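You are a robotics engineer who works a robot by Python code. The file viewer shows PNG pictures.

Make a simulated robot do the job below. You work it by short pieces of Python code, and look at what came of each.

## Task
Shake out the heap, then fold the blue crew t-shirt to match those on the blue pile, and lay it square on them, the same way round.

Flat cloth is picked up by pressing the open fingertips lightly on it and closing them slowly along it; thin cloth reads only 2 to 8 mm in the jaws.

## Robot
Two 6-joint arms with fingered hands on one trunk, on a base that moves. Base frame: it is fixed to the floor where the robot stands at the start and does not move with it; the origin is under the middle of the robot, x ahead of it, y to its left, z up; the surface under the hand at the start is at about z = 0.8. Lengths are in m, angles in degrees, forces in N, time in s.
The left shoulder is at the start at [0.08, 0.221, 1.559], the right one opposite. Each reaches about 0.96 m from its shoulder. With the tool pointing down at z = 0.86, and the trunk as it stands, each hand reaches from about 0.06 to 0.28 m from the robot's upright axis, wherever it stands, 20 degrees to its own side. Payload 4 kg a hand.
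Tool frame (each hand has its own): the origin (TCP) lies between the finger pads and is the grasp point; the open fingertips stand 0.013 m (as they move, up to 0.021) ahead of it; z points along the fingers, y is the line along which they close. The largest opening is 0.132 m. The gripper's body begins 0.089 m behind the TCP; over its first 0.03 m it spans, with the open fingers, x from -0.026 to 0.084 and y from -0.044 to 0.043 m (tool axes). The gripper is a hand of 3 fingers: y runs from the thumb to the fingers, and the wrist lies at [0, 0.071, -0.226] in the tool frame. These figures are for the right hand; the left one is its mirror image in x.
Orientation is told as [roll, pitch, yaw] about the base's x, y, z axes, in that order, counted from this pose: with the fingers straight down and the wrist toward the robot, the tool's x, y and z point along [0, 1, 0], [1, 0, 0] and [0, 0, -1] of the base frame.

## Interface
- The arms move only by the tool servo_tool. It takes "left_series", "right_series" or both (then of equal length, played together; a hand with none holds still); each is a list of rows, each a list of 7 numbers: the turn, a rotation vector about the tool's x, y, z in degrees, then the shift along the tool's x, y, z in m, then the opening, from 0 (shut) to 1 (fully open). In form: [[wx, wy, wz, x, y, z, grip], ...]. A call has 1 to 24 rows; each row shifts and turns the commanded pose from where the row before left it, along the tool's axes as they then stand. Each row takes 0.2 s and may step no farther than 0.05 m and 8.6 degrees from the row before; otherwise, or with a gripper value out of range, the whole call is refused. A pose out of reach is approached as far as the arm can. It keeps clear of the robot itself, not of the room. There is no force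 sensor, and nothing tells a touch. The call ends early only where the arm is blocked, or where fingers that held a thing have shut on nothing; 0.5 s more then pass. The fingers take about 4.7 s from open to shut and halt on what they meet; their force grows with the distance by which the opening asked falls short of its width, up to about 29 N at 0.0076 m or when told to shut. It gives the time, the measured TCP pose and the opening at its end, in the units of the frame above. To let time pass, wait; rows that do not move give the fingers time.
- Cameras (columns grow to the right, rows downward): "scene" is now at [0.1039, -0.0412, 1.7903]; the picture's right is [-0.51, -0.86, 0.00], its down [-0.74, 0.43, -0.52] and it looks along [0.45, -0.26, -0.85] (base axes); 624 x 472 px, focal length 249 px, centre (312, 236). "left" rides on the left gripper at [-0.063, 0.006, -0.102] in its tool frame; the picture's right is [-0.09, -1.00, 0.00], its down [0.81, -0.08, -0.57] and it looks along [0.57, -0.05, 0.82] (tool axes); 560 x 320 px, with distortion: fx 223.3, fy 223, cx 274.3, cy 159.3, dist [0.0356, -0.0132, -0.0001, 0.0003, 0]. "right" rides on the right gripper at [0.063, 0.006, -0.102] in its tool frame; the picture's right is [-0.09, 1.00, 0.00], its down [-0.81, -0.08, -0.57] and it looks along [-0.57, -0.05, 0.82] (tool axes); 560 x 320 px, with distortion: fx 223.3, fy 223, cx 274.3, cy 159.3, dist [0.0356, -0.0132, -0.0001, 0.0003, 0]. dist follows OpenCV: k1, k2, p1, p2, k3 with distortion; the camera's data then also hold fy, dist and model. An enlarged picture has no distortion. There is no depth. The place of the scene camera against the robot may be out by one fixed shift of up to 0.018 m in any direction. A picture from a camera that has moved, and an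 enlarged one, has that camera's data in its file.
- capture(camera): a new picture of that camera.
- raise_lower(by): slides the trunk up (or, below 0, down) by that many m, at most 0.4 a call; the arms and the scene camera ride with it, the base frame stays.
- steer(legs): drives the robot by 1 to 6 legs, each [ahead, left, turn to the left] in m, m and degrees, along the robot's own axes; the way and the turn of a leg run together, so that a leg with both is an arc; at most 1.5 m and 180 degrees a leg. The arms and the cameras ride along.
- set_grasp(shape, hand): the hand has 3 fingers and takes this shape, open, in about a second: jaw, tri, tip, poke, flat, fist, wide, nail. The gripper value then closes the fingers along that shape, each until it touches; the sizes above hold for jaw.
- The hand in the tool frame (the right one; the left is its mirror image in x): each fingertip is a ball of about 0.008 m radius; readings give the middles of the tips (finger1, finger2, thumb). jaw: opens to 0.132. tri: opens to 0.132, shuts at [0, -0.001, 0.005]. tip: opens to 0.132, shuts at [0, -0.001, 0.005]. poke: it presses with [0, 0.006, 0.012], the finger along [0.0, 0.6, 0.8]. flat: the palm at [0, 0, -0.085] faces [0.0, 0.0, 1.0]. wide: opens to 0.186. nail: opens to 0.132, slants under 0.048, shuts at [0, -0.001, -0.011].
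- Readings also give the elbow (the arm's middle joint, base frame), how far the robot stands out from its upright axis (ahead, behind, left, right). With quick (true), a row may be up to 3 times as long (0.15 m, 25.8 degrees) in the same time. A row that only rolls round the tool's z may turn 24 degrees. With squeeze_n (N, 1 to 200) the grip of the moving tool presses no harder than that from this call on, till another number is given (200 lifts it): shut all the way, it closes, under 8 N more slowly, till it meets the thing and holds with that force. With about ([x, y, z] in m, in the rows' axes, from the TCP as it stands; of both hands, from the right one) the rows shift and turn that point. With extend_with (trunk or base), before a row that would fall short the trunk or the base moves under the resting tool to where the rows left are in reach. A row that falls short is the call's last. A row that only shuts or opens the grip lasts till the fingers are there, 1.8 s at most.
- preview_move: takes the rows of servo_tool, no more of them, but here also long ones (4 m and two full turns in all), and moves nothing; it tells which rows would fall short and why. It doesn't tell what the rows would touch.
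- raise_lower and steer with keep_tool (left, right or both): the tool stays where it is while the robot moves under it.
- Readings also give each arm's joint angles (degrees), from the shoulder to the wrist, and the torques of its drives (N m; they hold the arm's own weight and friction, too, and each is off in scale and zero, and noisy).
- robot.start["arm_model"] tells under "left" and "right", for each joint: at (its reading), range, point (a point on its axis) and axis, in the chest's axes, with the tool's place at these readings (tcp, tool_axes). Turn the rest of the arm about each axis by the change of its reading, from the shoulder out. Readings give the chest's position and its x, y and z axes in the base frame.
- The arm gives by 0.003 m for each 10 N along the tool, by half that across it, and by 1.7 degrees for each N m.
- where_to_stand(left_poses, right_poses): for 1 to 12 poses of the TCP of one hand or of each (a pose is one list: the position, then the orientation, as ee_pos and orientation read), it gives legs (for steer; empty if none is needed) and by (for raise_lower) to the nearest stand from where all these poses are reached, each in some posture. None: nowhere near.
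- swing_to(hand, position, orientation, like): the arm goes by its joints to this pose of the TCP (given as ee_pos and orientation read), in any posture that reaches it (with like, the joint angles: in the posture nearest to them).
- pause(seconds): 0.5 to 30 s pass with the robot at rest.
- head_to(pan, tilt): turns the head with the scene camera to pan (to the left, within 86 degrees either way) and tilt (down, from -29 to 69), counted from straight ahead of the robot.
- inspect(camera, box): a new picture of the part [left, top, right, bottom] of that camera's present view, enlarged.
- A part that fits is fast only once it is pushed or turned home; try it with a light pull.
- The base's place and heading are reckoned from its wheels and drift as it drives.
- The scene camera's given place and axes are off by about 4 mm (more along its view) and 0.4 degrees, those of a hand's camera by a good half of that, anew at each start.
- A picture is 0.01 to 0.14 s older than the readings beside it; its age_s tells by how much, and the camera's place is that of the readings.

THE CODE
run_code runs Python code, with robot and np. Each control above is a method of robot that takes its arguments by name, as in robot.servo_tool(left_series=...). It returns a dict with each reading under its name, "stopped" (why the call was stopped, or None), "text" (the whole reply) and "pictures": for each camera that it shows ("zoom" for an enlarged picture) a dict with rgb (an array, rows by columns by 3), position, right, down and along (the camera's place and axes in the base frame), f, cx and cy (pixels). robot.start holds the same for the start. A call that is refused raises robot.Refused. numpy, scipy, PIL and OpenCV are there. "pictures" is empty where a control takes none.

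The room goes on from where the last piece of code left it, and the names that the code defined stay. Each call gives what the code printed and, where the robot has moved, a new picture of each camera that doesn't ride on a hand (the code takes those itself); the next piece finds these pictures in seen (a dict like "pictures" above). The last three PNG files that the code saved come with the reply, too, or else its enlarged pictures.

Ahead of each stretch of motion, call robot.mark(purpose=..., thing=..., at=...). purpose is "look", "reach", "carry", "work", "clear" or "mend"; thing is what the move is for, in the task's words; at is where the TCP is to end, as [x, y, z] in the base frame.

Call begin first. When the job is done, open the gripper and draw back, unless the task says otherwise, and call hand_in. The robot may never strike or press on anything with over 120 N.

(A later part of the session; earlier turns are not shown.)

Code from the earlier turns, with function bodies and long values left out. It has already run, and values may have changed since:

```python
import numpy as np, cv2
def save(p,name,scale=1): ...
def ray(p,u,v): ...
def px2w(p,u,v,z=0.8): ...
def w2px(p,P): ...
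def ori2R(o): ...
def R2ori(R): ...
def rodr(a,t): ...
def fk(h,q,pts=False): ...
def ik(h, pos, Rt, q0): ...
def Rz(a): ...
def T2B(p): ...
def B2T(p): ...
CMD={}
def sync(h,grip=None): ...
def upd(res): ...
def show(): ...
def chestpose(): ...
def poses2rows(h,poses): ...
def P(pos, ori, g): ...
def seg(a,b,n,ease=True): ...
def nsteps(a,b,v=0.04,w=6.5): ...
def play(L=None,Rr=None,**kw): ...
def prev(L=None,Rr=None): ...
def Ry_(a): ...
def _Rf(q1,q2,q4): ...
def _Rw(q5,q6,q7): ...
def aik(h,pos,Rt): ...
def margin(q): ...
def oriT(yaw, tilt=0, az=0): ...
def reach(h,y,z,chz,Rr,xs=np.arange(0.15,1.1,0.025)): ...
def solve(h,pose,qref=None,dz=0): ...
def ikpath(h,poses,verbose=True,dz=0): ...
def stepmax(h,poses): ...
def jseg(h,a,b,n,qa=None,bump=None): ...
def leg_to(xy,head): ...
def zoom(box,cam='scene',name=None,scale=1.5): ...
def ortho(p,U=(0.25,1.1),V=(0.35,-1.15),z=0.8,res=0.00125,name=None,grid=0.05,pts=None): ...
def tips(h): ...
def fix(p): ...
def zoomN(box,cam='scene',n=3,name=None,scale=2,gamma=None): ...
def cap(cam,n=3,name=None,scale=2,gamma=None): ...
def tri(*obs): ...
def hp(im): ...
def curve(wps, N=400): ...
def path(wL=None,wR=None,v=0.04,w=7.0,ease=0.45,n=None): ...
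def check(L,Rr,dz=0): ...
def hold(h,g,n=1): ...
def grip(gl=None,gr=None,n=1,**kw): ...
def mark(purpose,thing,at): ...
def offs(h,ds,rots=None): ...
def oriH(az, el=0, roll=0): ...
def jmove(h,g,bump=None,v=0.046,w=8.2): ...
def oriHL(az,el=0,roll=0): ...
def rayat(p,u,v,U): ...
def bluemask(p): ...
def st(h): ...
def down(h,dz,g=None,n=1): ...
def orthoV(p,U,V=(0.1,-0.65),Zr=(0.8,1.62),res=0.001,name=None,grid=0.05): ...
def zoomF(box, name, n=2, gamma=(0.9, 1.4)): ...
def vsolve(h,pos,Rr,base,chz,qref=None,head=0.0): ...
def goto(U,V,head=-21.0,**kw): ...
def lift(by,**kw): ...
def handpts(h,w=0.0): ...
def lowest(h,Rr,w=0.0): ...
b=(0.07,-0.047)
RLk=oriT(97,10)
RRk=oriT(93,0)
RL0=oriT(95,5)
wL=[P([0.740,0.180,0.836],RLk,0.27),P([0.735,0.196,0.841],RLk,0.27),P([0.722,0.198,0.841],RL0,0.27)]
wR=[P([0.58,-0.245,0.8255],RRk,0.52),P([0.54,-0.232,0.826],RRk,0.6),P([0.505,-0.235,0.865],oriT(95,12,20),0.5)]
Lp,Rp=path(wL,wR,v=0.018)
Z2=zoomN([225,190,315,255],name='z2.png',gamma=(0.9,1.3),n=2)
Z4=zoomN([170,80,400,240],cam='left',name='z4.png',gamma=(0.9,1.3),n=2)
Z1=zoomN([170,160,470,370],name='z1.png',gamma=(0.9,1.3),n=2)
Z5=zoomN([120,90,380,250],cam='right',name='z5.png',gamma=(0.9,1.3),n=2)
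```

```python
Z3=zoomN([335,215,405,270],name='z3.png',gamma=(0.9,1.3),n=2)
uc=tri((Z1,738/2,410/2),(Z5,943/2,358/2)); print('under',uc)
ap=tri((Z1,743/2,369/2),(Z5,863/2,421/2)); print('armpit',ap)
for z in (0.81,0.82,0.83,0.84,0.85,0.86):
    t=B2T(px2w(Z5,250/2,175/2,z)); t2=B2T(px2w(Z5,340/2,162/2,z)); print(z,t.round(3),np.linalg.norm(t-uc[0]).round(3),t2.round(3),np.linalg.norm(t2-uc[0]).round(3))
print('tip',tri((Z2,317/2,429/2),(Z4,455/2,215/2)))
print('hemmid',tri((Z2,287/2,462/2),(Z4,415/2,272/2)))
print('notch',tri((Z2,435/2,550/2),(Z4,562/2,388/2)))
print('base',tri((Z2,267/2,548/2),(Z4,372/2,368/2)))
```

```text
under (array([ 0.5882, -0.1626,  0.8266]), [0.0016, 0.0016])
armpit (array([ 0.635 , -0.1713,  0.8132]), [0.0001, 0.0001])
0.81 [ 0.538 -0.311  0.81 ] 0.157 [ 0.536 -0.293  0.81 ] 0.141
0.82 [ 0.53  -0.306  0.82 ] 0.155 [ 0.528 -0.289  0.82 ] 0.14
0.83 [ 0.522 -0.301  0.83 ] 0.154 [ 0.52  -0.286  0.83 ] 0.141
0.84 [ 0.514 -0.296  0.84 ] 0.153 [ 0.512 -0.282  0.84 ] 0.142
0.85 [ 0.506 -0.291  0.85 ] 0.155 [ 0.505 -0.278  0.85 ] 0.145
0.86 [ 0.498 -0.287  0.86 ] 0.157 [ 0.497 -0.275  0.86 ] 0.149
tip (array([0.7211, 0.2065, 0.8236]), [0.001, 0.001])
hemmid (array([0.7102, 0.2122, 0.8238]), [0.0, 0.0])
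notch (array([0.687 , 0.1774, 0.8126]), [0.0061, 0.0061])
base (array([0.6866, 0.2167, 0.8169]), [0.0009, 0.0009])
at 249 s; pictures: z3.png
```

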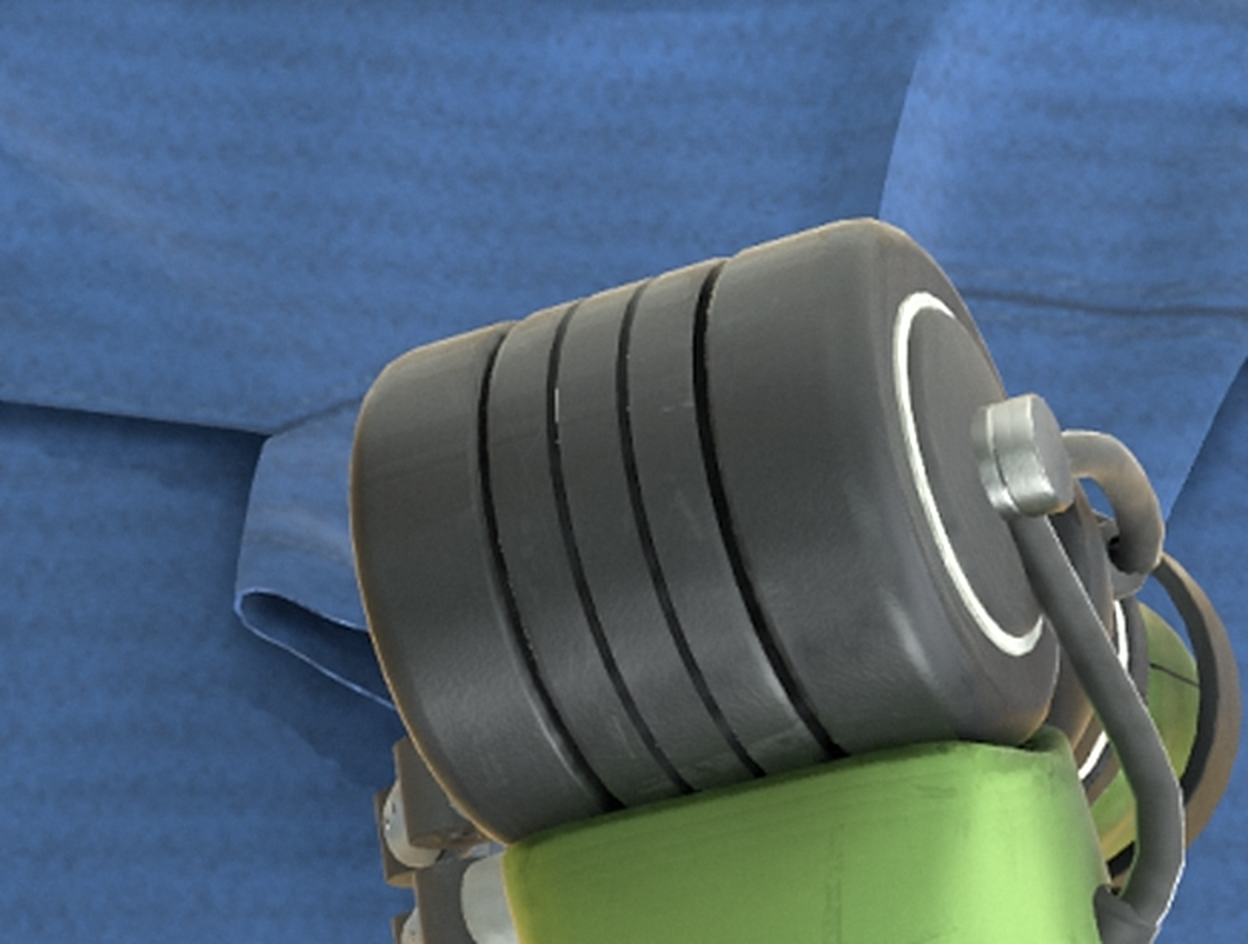

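```python
sync('left'); sync('right')
th=np.array([0.5098,-0.276,0.8586])
def RT(Rb):  # base-frame axes -> T-frame axes
    return np.array([B2T(Rb[:,i])-B2T(np.zeros(3)) for i in range(3)]).T
def about_thumb(th,Rb,w):
    return th-RT(Rb)@np.array([0,-(w/2+0.0088),0.004])
print(about_thumb(th,CMD['right'][1],0.0653))
Ra=oriT(120,16,-10); Rb=oriT(140,26,-30); Rc=oriT(142,36,-36)
wR=[P(about_thumb(th,Ra,0.045),Ra,0.045/0.132),P(about_thumb(th,Rb,0.026),Rb,0.026/0.132),P(about_thumb(th,Rc,0.016),Rc,0.016/0.132)]
RL1=oriT(105,0)
wL=[P([0.716,0.198,0.839],oriT(100,2),0.27),P([0.713,0.199,0.834],RL1,0.26),P([0.712,0.199,0.830],RL1,0.25)]
Lp,Rp=path(wL,wR,v=0.012,w=6); check(Lp,Rp)
for w_ in wR: print(B2T(w_[0]).round(4),RT(w_[1])[:,1].round(2))
print(lowest('right',Rc,0.016),lowest('right',Rb,0.026))
```

```text
[ 0.50512039 -0.23511419  0.86496825]
left margins [19, 19, 19, 20, 20, 20, 21, 21, 22, 22, 23, 23] maxjump 1.5 end q [ 10.  27.   0.  70.  40. -92.  99.]
  n 12 step (np.float64(1.3), np.float64(0.002))
right margins [11, 15, 19, 21, 21, 21, 22, 22, 23, 24, 27, 28] maxjump 6.5 end q [-29. -25.   0. 119. -73. -68. -99.]
  n 12 step (np.float64(5.9), np.float64(0.008))
[ 0.4852 -0.2564  0.8569] [-0.48  0.86 -0.18]
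[ 0.4896 -0.269   0.8528] [-0.68  0.59 -0.43]
[ 0.4946 -0.2713  0.852 ] [-0.63  0.5  -0.59]
-0.020162216870935477 -0.021663728196418857
at 249 s; pictures: none, as the robot has not moved
```

```python
def about_thumb(th,Rt,w): return th-Rt@np.array([0,-(w/2+0.0088),0.004])
Ra=oriT(120,16,-10); Rb=oriT(140,26,-30); Rc=oriT(142,36,-36)
wR=[P(about_thumb(th,Ra,0.045),Ra,0.045/0.132),P(about_thumb(th,Rb,0.026),Rb,0.026/0.132),P(about_thumb(th,Rc,0.016),Rc,0.016/0.132)]
Lp,Rp=path(wL,wR,v=0.012,w=6); check(Lp,Rp)
for q in Rp:
    p,Rr,g=q; w=g*0.132
    print(B2T(p+Rr@np.array([0,-(w/2+0.0088),0.004])).round(4),B2T(p+Rr@np.array([0.012,(w/2+0.008),0.005])).round(3),B2T(p+Rr@np.array([-0.012,(w/2+0.008),0.005])).round(3),round(w,3))
```

```text
left margins [19, 19, 19, 20, 20, 20, 21, 21, 22, 22, 23, 23] maxjump 1.5 end q [ 10.  27.   0.  70.  40. -92.  99.]
  n 12 step (np.float64(1.3), np.float64(0.002))
right margins [11, 14, 19, 23, 22, 22, 23, 23, 23, 25, 27, 28] maxjump 6.4 end q [-30. -24.   0. 119. -74. -69. -99.]
  n 12 step (np.float64(5.9), np.float64(0.005))
[ 0.5097 -0.2761  0.8588] [ 0.487 -0.198  0.858] [ 0.511 -0.195  0.863] 0.064
[ 0.5096 -0.2765  0.8588] [ 0.482 -0.204  0.855] [ 0.505 -0.199  0.86 ] 0.06
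[ 0.5094 -0.2766  0.8588] [ 0.477 -0.211  0.851] [ 0.5   -0.204  0.856] 0.056
[ 0.5094 -0.2765  0.8587] [ 0.474 -0.219  0.848] [ 0.495 -0.209  0.853] 0.051
[ 0.5097 -0.2762  0.8586] [ 0.471 -0.226  0.845] [ 0.492 -0.215  0.85 ] 0.046
[ 0.5098 -0.2759  0.8589] [ 0.47  -0.234  0.842] [ 0.489 -0.221  0.847] 0.042
[ 0.5097 -0.276   0.8591] [ 0.47  -0.242  0.84 ] [ 0.488 -0.227  0.844] 0.037
[ 0.5097 -0.2762  0.859 ] [ 0.471 -0.25   0.839] [ 0.488 -0.233  0.842] 0.033
[ 0.5097 -0.2761  0.8588] [ 0.472 -0.257  0.838] [ 0.488 -0.239  0.841] 0.028
[ 0.5095 -0.2762  0.8588] [ 0.476 -0.263  0.838] [ 0.491 -0.244  0.839] 0.023
[ 0.5096 -0.2761  0.8587] [ 0.48  -0.267  0.838] [ 0.495 -0.248  0.839] 0.019
[ 0.5098 -0.276   0.8586] [ 0.482 -0.269  0.838] [ 0.497 -0.25   0.839] 0.016
at 249 s; pictures: none, as the robot has not moved
```

```python
mark('mend','tips of the far flap',[0.497,-0.265,0.852])
play(Lp,Rp); show()
Z2=zoomN([225,190,315,255],name='z2.png',gamma=(0.9,1.3),n=2)
Z4=zoomN([170,80,400,240],cam='left',name='z4.png',gamma=(0.9,1.3),n=2)
Z5=zoomN([160,80,400,240],cam='right',name='z5.png',gamma=(0.9,1.3),n=2)
```

```text
left T [0.7118 0.199  0.8296] [ 0.00e+00 -1.00e-01  1.05e+02] w 0.0326 err [-0.2  0.1 -0.4] q [9.9, 26.7, 0.0, 71.8, 39.8, -93.1, 99.4]
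right T [ 0.4966 -0.2671  0.8522] [ -1.1  36.  142.1] w 0.0164 err [-0.9 -0.6  0.2] q [-31.0, -24.7, 0.0, 119.2, -73.4, -69.9, -99.2]
t 252.5 stopped None base [0.0486, -0.0685, -21.3] chest [0.0537, -0.0702, 1.3613]
at 253 s; pictures: scene, z2.png, z4.png, z5.png
```

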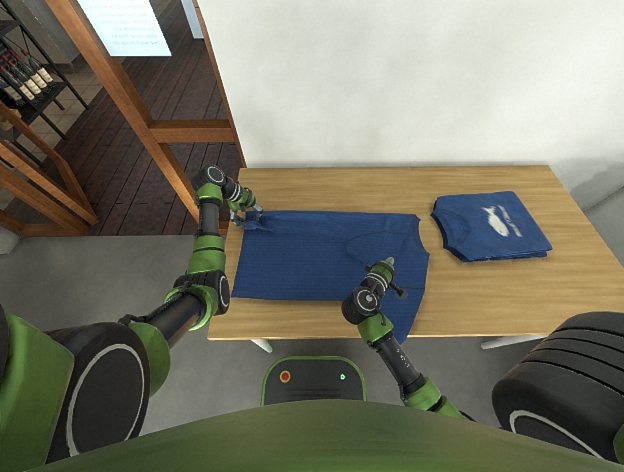

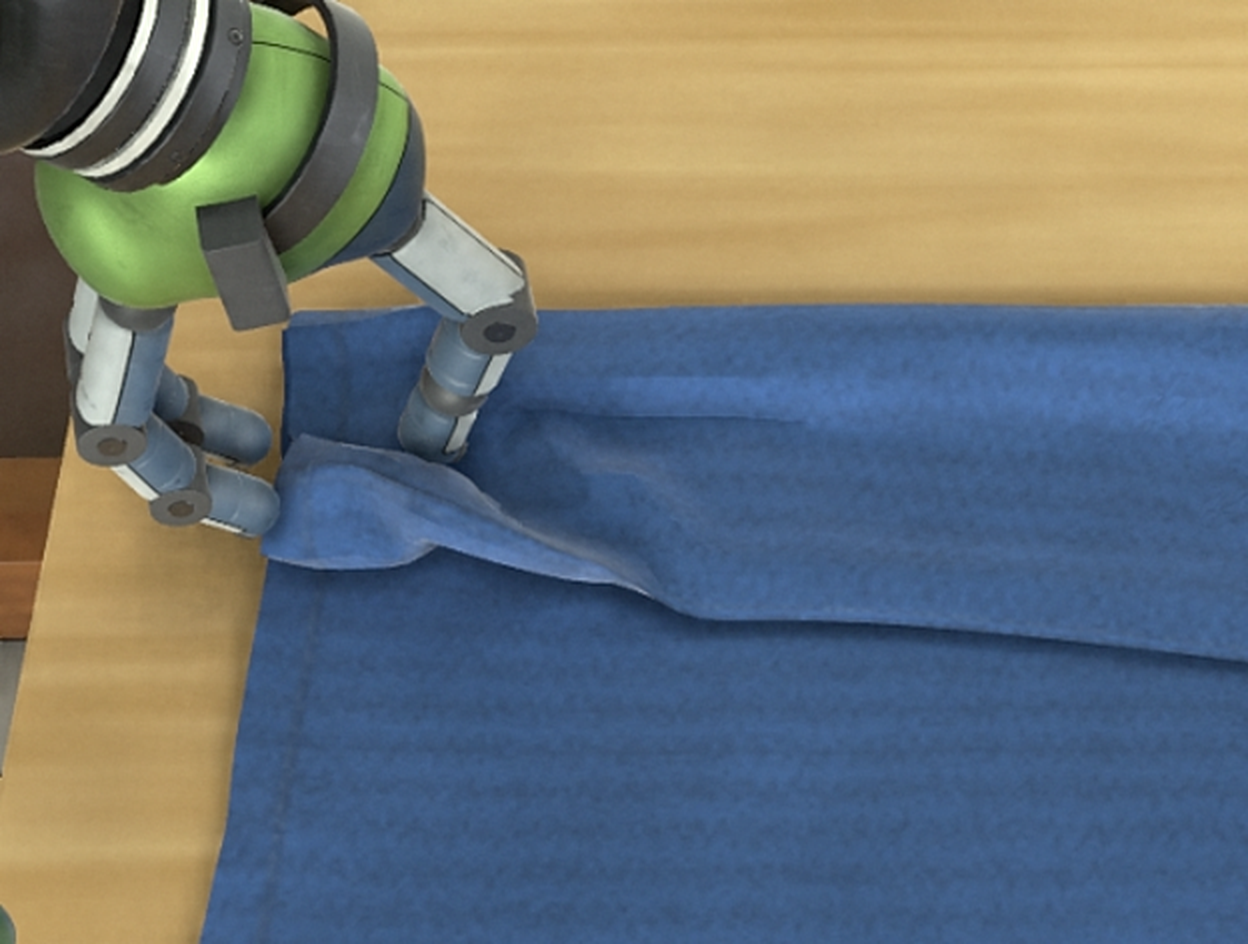

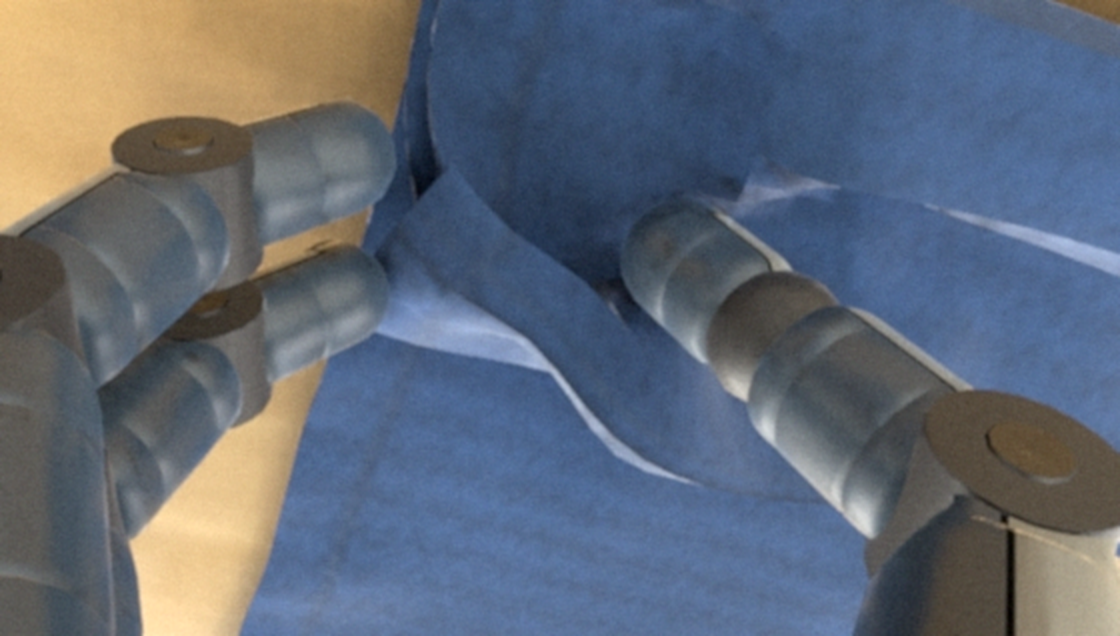

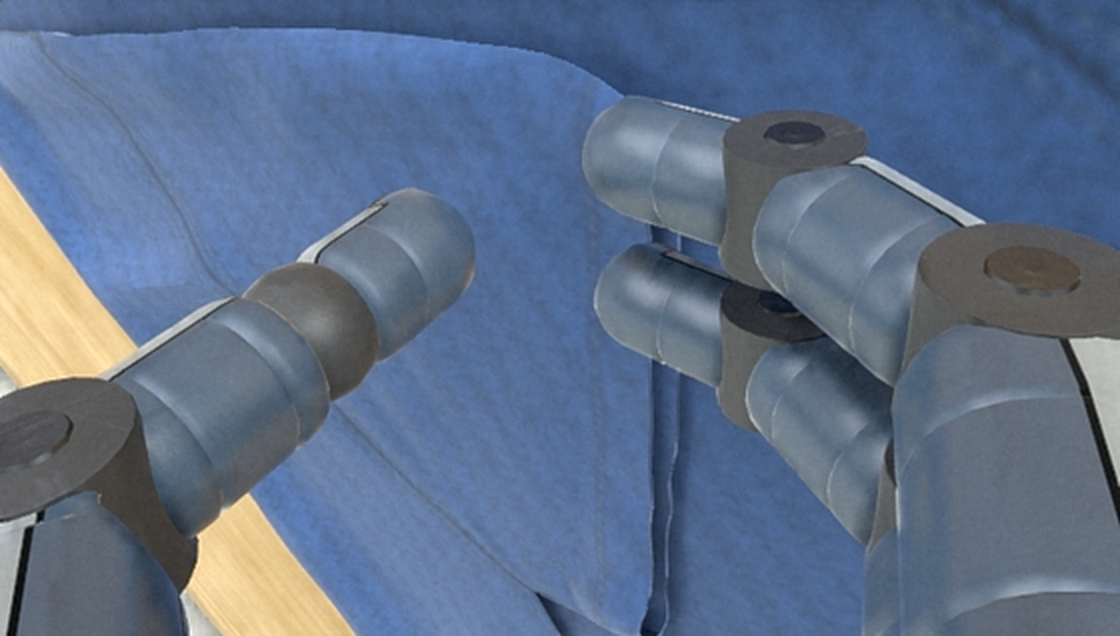

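```python
Z1=zoomN([170,160,470,370],name='z1.png',gamma=(0.9,1.3),n=2); 
Z3=zoomN([335,220,425,290],name='z3.png',gamma=(0.9,1.3),n=2)
B=cap('right',name='b.png',gamma=(0.9,1.3))
```

```text
at 253 s; pictures: z1.png, z3.png, b.png
```

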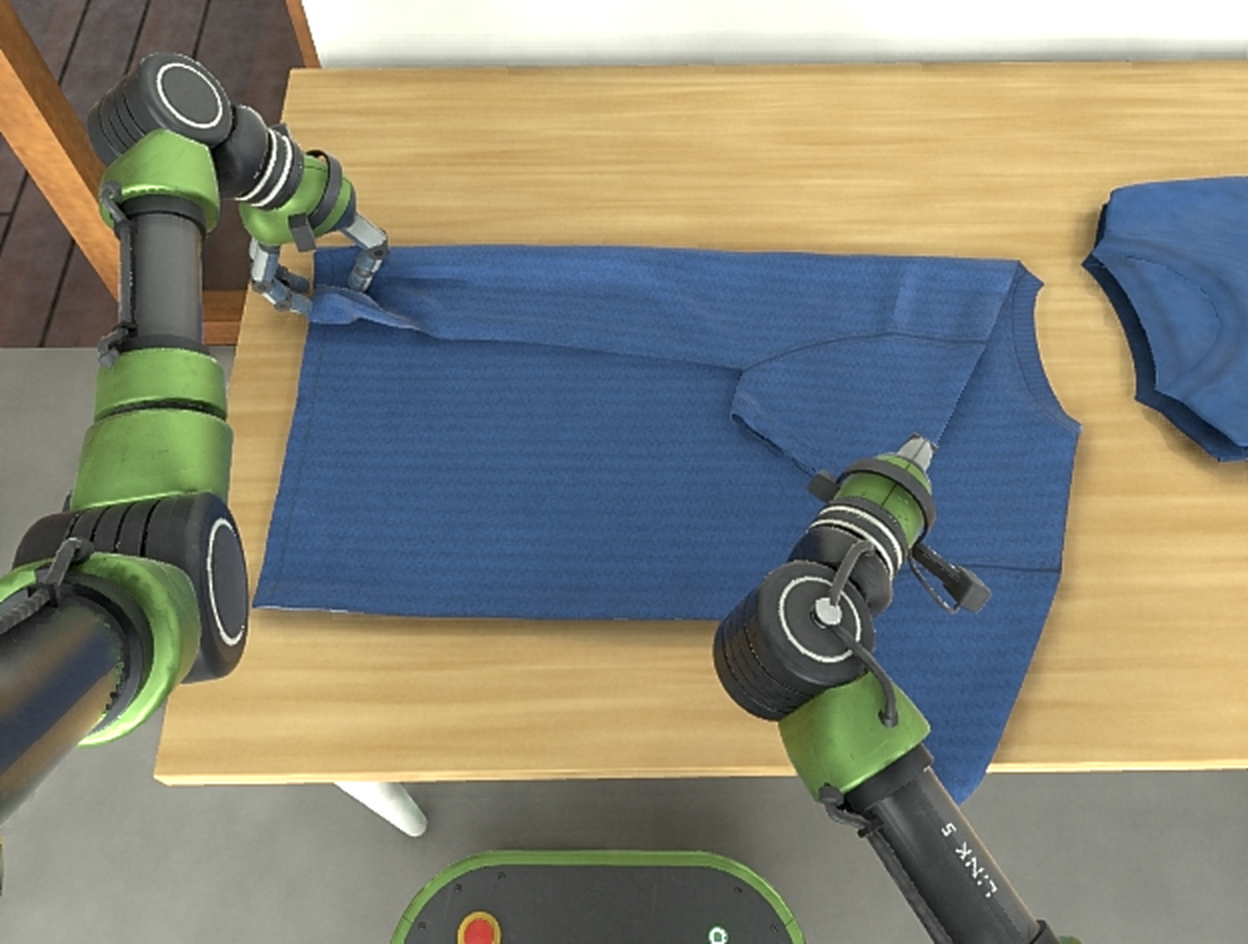

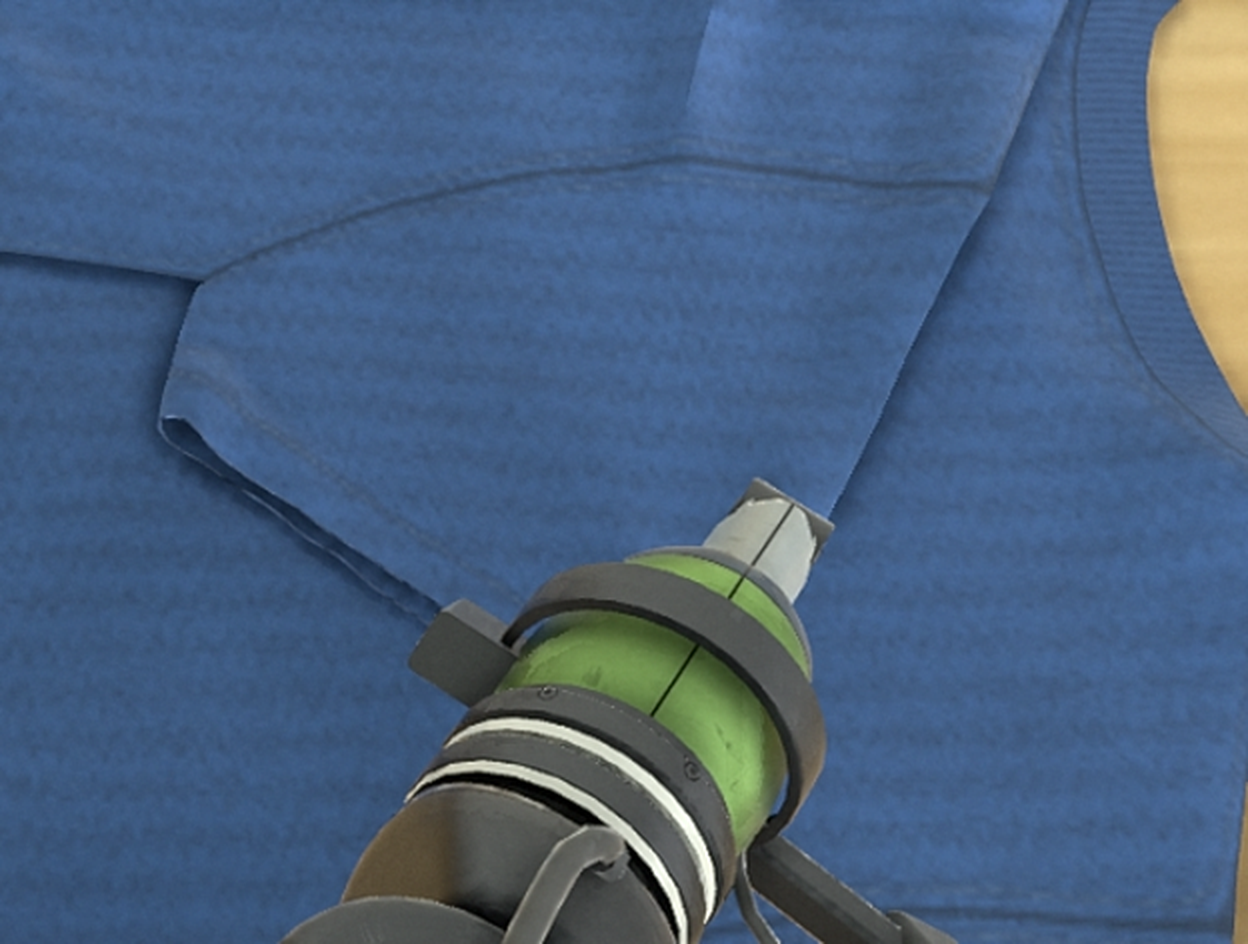

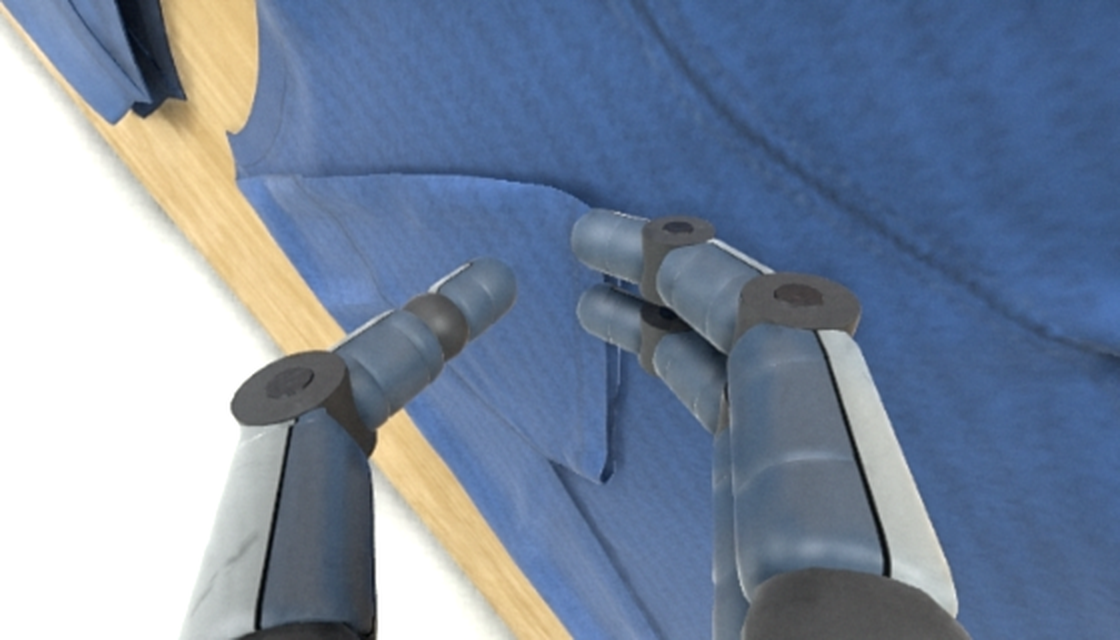

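```python
print('seam kink',tri((Z3,680/2,157/2),(Z5,225/2,290/2)))
print('S',tri((Z3,990/2,188/2),(Z5,37/2,35/2)))
print('under',tri((Z3,163/2,420/2),(B,603/2,481/2)))
print('armpit',tri((Z3,203/2,282/2),(B,553/2,461/2)))
Z6=zoomN([370,205,425,250],name='z6.png',gamma=(0.9,1.3),n=3)
Z7=zoomN([100,70,220,190],cam='right',name='z7.png',gamma=(0.9,1.3),n=3)
ortho(Z1,(0.45,0.9),(0.3,-0.55),0.814,0.0007,name='o.png')
```

```text
seam kink (array([ 0.6707, -0.3036,  0.8134]), [0.0032, 0.0032])
S (array([ 0.6606, -0.3885,  0.8151]), [0.0012, 0.0012])
under (array([ 0.5925, -0.1596,  0.8113]), [0.002, 0.002])
armpit (array([ 0.634 , -0.1719,  0.8079]), [0.0013, 0.0013])
at 253 s; pictures: z6.png, z7.png, o.png
```

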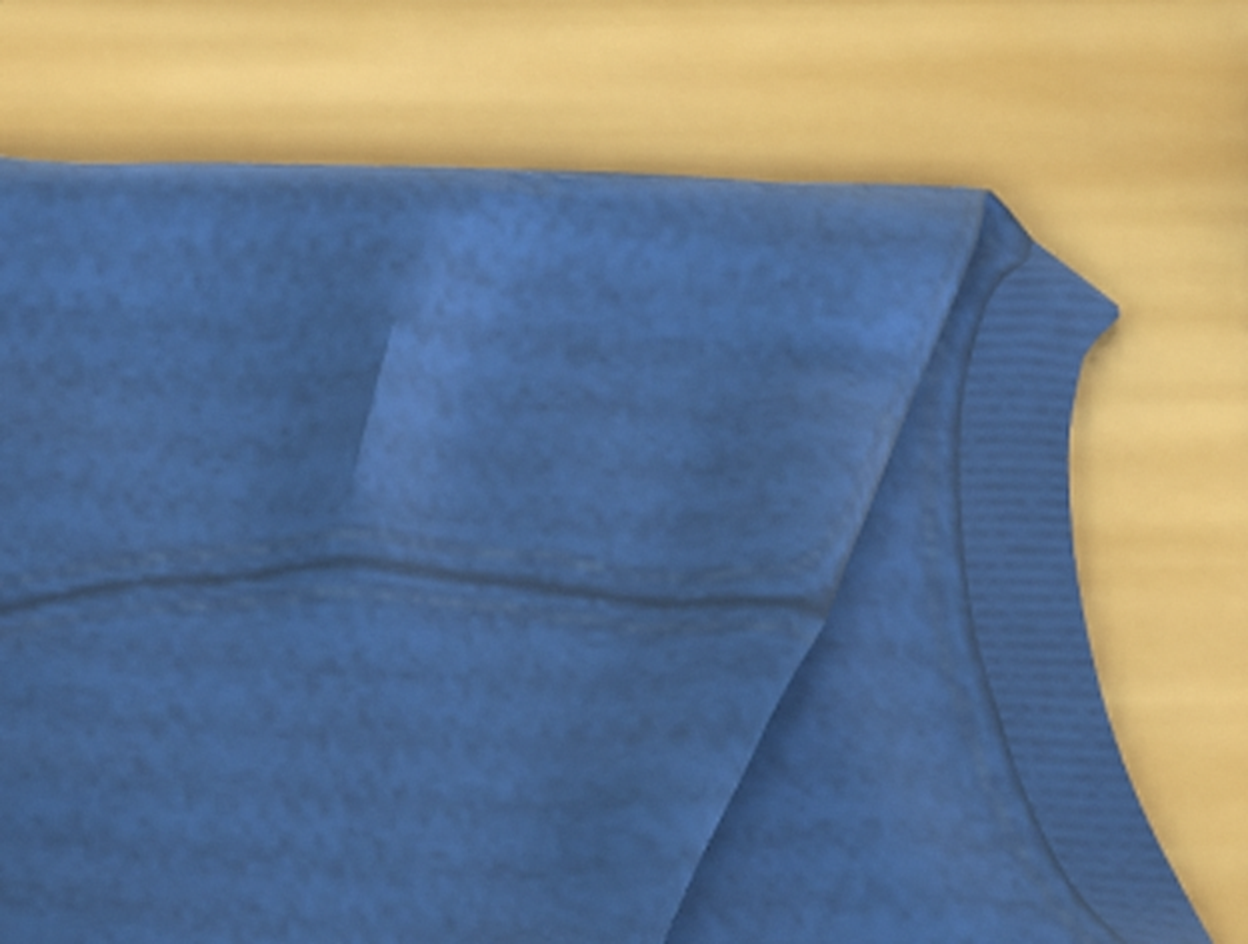

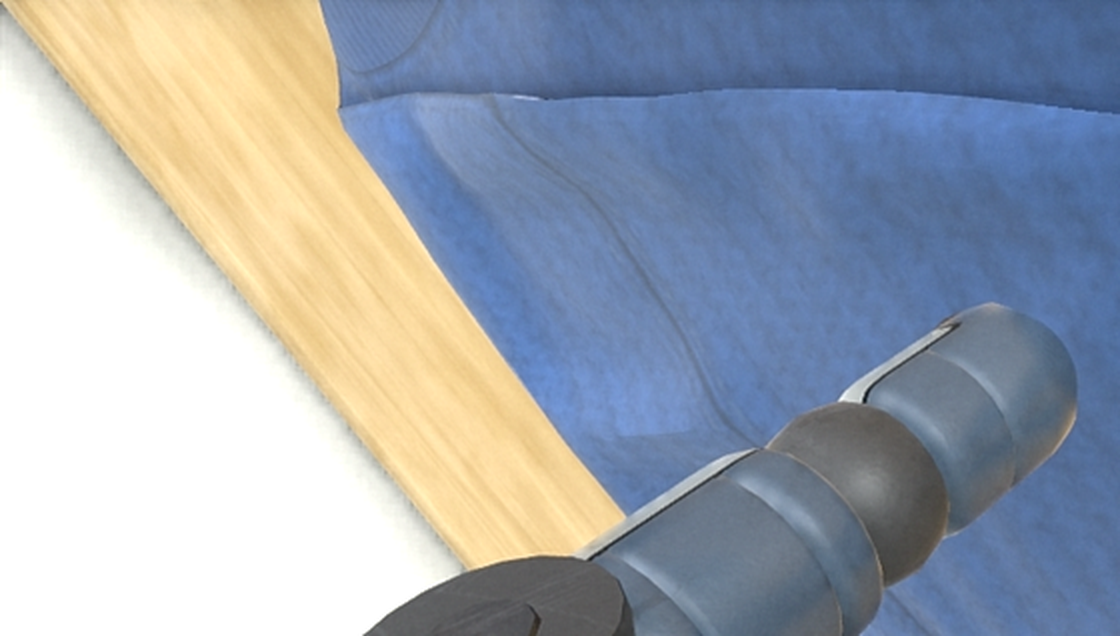

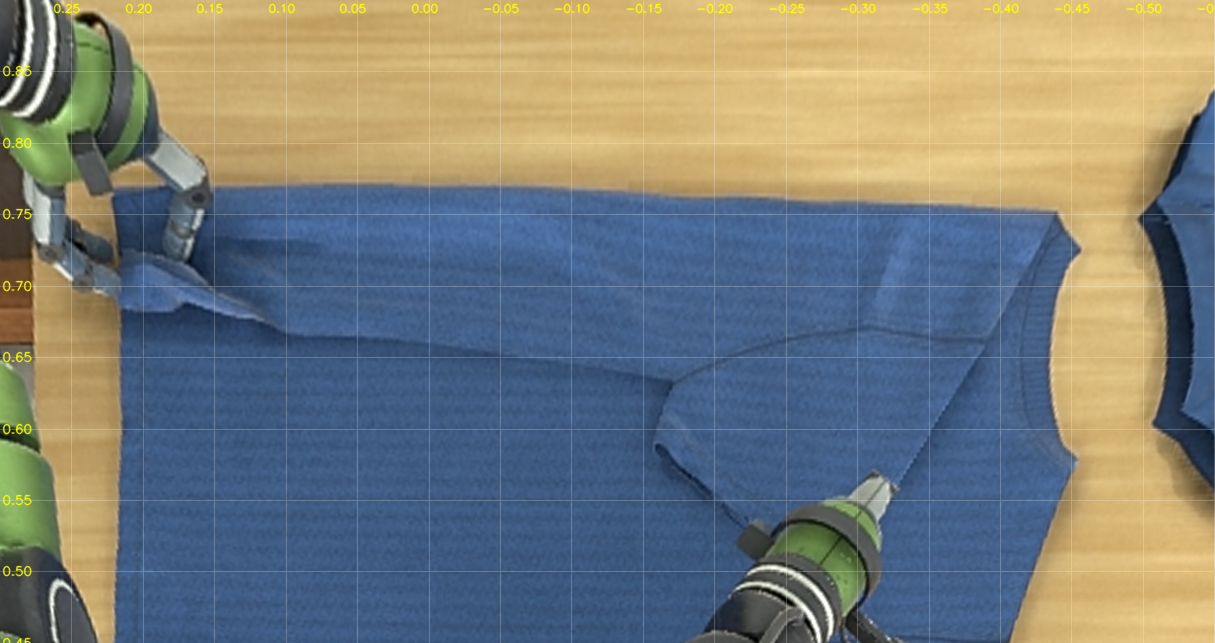

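```python
for (u,v) in ((828,608),(865,510),(905,410),(945,305),(985,195)):
    print(u,v,[(z,B2T(px2w(Z6,u/2,v/2,z))[:2].round(3).tolist(),(np.array(w2px(Z7,px2w(Z6,u/2,v/2,z)))*2).round(0).tolist()) for z in (0.81,0.818,0.826)])
print('collar tip',tri((Z6,1118/2,313/2),(B,228/2,133/2)))
for yaw,tilt,az in ((90,0,0),(90,20,60),(80,25,70),(100,25,60),(100,15,0)):
    Rr=oriT(yaw,tilt,az); print(yaw,tilt,az,Rr[:,1].round(2),vsolve('right',[0.70,-0.405,0.826],Rr,b,1.361,qref=[0,20,0,80,-40,-90,-90]),vsolve('right',[0.79,-0.405,0.845],Rr,b,1.361,qref=[0,20,0,80,-40,-90,-90]),round(lowest('right',Rr,0.03),3))
```

```text
828 608 [(0.81, [0.663, -0.392], [496.0, 77.0]), (0.818, [0.658, -0.389], [475.0, 91.0]), (0.826, [0.653, -0.385], [452.0, 107.0])]
865 510 [(0.81, [0.684, -0.403], [451.0, 84.0]), (0.818, [0.679, -0.4], [430.0, 98.0]), (0.826, [0.674, -0.396], [408.0, 113.0])]
905 410 [(0.81, [0.706, -0.415], [408.0, 89.0]), (0.818, [0.701, -0.411], [387.0, 103.0]), (0.826, [0.695, -0.407], [365.0, 117.0])]
945 305 [(0.81, [0.729, -0.427], [367.0, 96.0]), (0.818, [0.724, -0.423], [347.0, 108.0]), (0.826, [0.718, -0.419], [325.0, 122.0])]
985 195 [(0.81, [0.755, -0.44], [329.0, 103.0]), (0.818, [0.749, -0.436], [309.0, 115.0]), (0.826, [0.743, -0.432], [288.0, 128.0])]
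collar tip (array([ 0.7355, -0.4624,  0.7997]), [0.002, 0.002])
90 0 0 [0. 1. 0.] ([7, 28, 0, 69, -40, -91, -100], 24) ([6, 49, 0, 35, -40, -81, -91], 32) -0.013
90 20 60 [-0.03  0.95  0.3 ] ([15, 23, 0, 77, -20, -86, -103], 29) ([13, 40, 0, 52, -21, -79, -98], 36) -0.019
80 25 70 [0.14 0.9  0.42] ([17, 28, 0, 70, -15, -92, -97], 22) ([15, 47, 0, 40, -15, -82, -92], 32) -0.022
100 25 60 [-0.21  0.92  0.32] ([18, 21, 0, 80, -12, -78, -112], 36) ([15, 37, 0, 58, -14, -73, -108], 42) -0.02
100 15 0 [-0.17  0.98 -0.04] ([8, 16, 0, 85, -37, -75, -101], 39) ([7, 32, 0, 64, -39, -72, -97], 42) -0.017
at 253 s; pictures: none, as the robot has not moved
```

```python
sync('left'); sync('right')
RR1=oriT(78,4,70)
wR=[P([0.60,-0.335,0.885],oriT(112,18,-20),0.2),P([0.695,-0.396,0.855],RR1,0.25),P([0.702,-0.399,0.825],RR1,0.25)]
Lp,Rp=path(None,wR,v=0.035); check(Lp,Rp)
mark('mend','shoulder edge of the far flap',[0.702,-0.399,0.825])
play(Lp,Rp); show(); print([B2T(t).round(4) for t in tips('right')])
Z5=zoomN([160,80,400,240],cam='right',name='z5.png',gamma=(0.9,1.3),n=3)
Z6=zoomN([370,205,425,250],name='z6.png',gamma=(0.9,1.3),n=3)
```

```text
right margins [28, 27, 27, 28, 29, 32, 30, 26, 22, 19, 16, 14, 16, 19] maxjump 8.5 end q [  8.  30.   0.  65. -36. -96. -90.]
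  n 14 step (np.float64(6.6), np.float64(0.024))
left T [0.7117 0.1989 0.8295] [ 0.00e+00 -1.00e-01  1.05e+02] w 0.0326 err [-0.1 -0.1 -0.1] q [9.9, 26.5, 0.0, 72.3, 39.8, -93.3, 99.5]
right T [ 0.7018 -0.3994  0.8249] [-0.7 -4.3 77.7] w 0.0313 err [-0.4 -0.3 -0.1] q [8.0, 29.3, 0.0, 67.8, -35.9, -97.5, -90.2]
t 255.9 stopped None base [0.0486, -0.0685, -21.3] chest [0.0553, -0.0711, 1.3613]
[array([ 0.6949, -0.3722,  0.8203]), array([ 0.7185, -0.3776,  0.8207]), array([ 0.6974, -0.4235,  0.8185])]
at 256 s; pictures: scene, z5.png, z6.png
```

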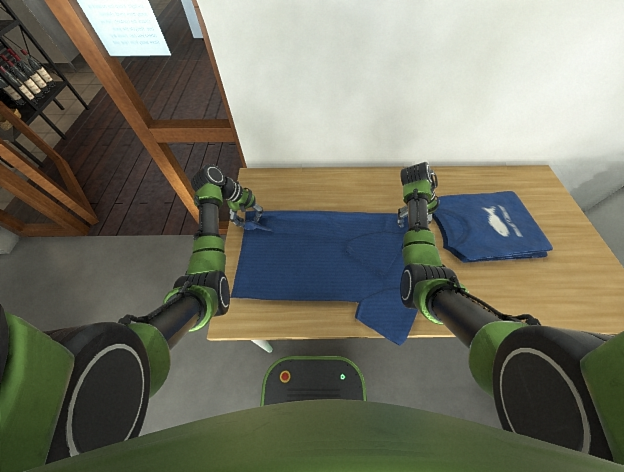

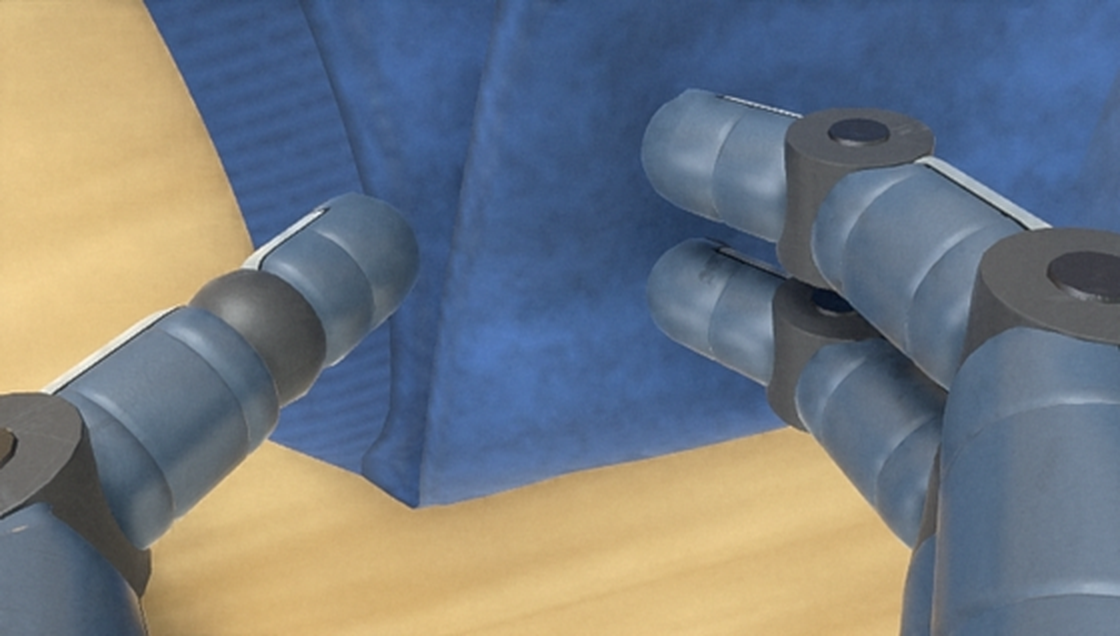

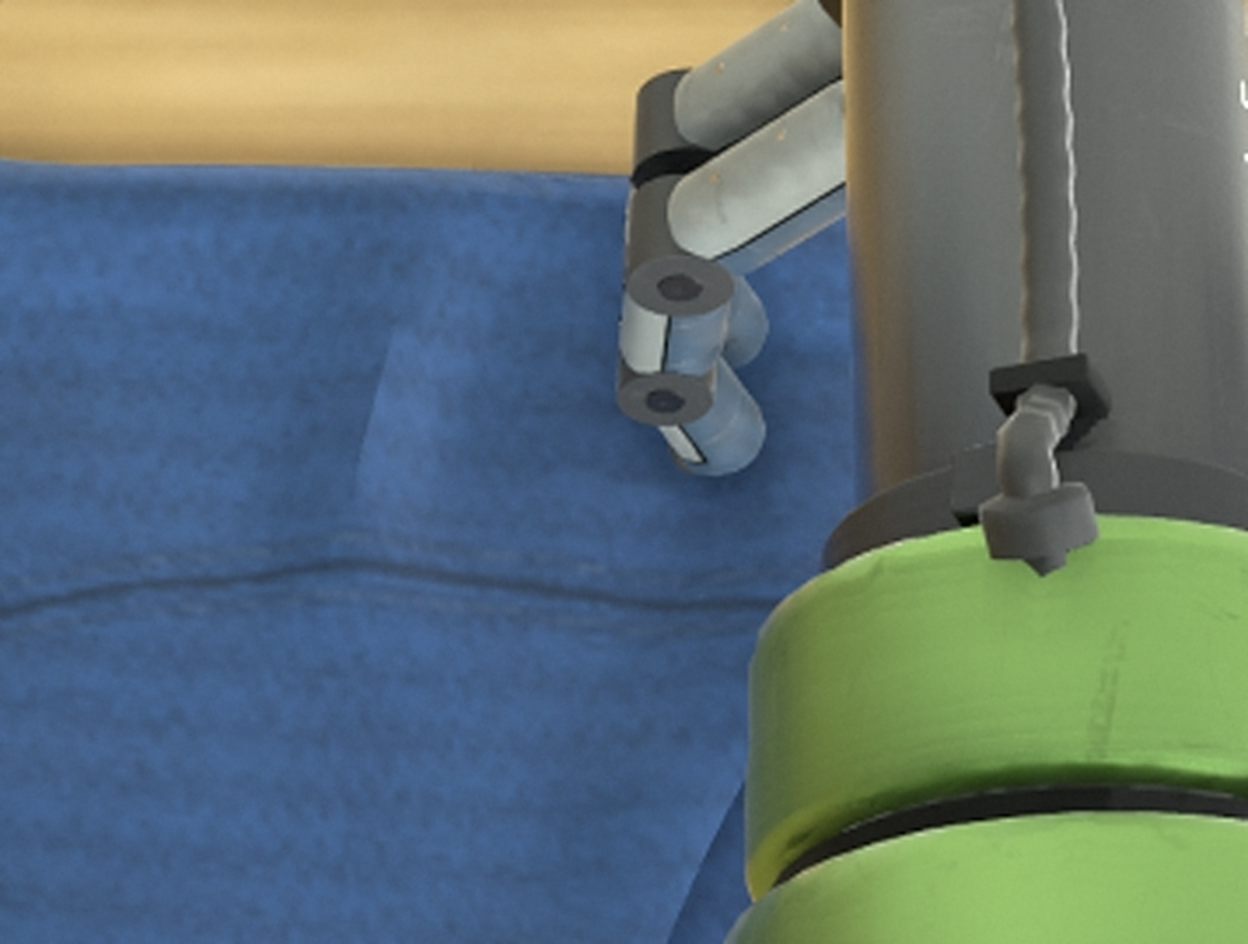

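```python
wL=[P([0.712,0.199,0.8295],RL1,0.0)]; wR=[P([0.702,-0.399,0.8238],RR1,0.0)]
Lp,Rp=path(wL,wR,n=7); play(Lp,Rp); grip(0,0,1); show()
for h in ('left','right'):
    p,Rr,g=CMD[h]; print(h,((tips(h)-p)@Rr).round(4).tolist())
Z2=zoomN([225,190,315,255],name='z2.png',gamma=(0.9,1.3),n=2)
Z4=zoomN([170,80,400,240],cam='left',name='z4.png',gamma=(0.9,1.3),n=2)
Z5=zoomN([160,80,400,240],cam='right',name='z5.png',gamma=(0.9,1.3),n=3)
```

```text
left T [0.7119 0.1988 0.8295] [ 0.00e+00 -1.00e-01  1.05e+02] w 0.0043 err [-0.1 -0.1  0. ] q [9.9, 26.5, 0.0, 72.3, 39.8, -93.3, 99.5]
right T [ 0.7017 -0.3997  0.8235] [-0.7 -4.3 77.8] w 0.0 err [-0.5 -0.5 -0.3] q [8.0, 29.2, 0.0, 67.7, -35.9, -97.3, -90.2]
t 260.8 stopped None base [0.0486, -0.0685, -21.3] chest [0.0554, -0.0712, 1.3613]
left [[-0.0124, 0.005, 0.0031], [0.0121, 0.0066, 0.0036], [0.0002, -0.0056, 0.0014]]
right [[0.0122, -0.0044, 0.0021], [-0.012, -0.0049, 0.001], [0.0, 0.0043, -0.0003]]
at 262 s; pictures: scene, z2.png, z4.png, z5.png
```

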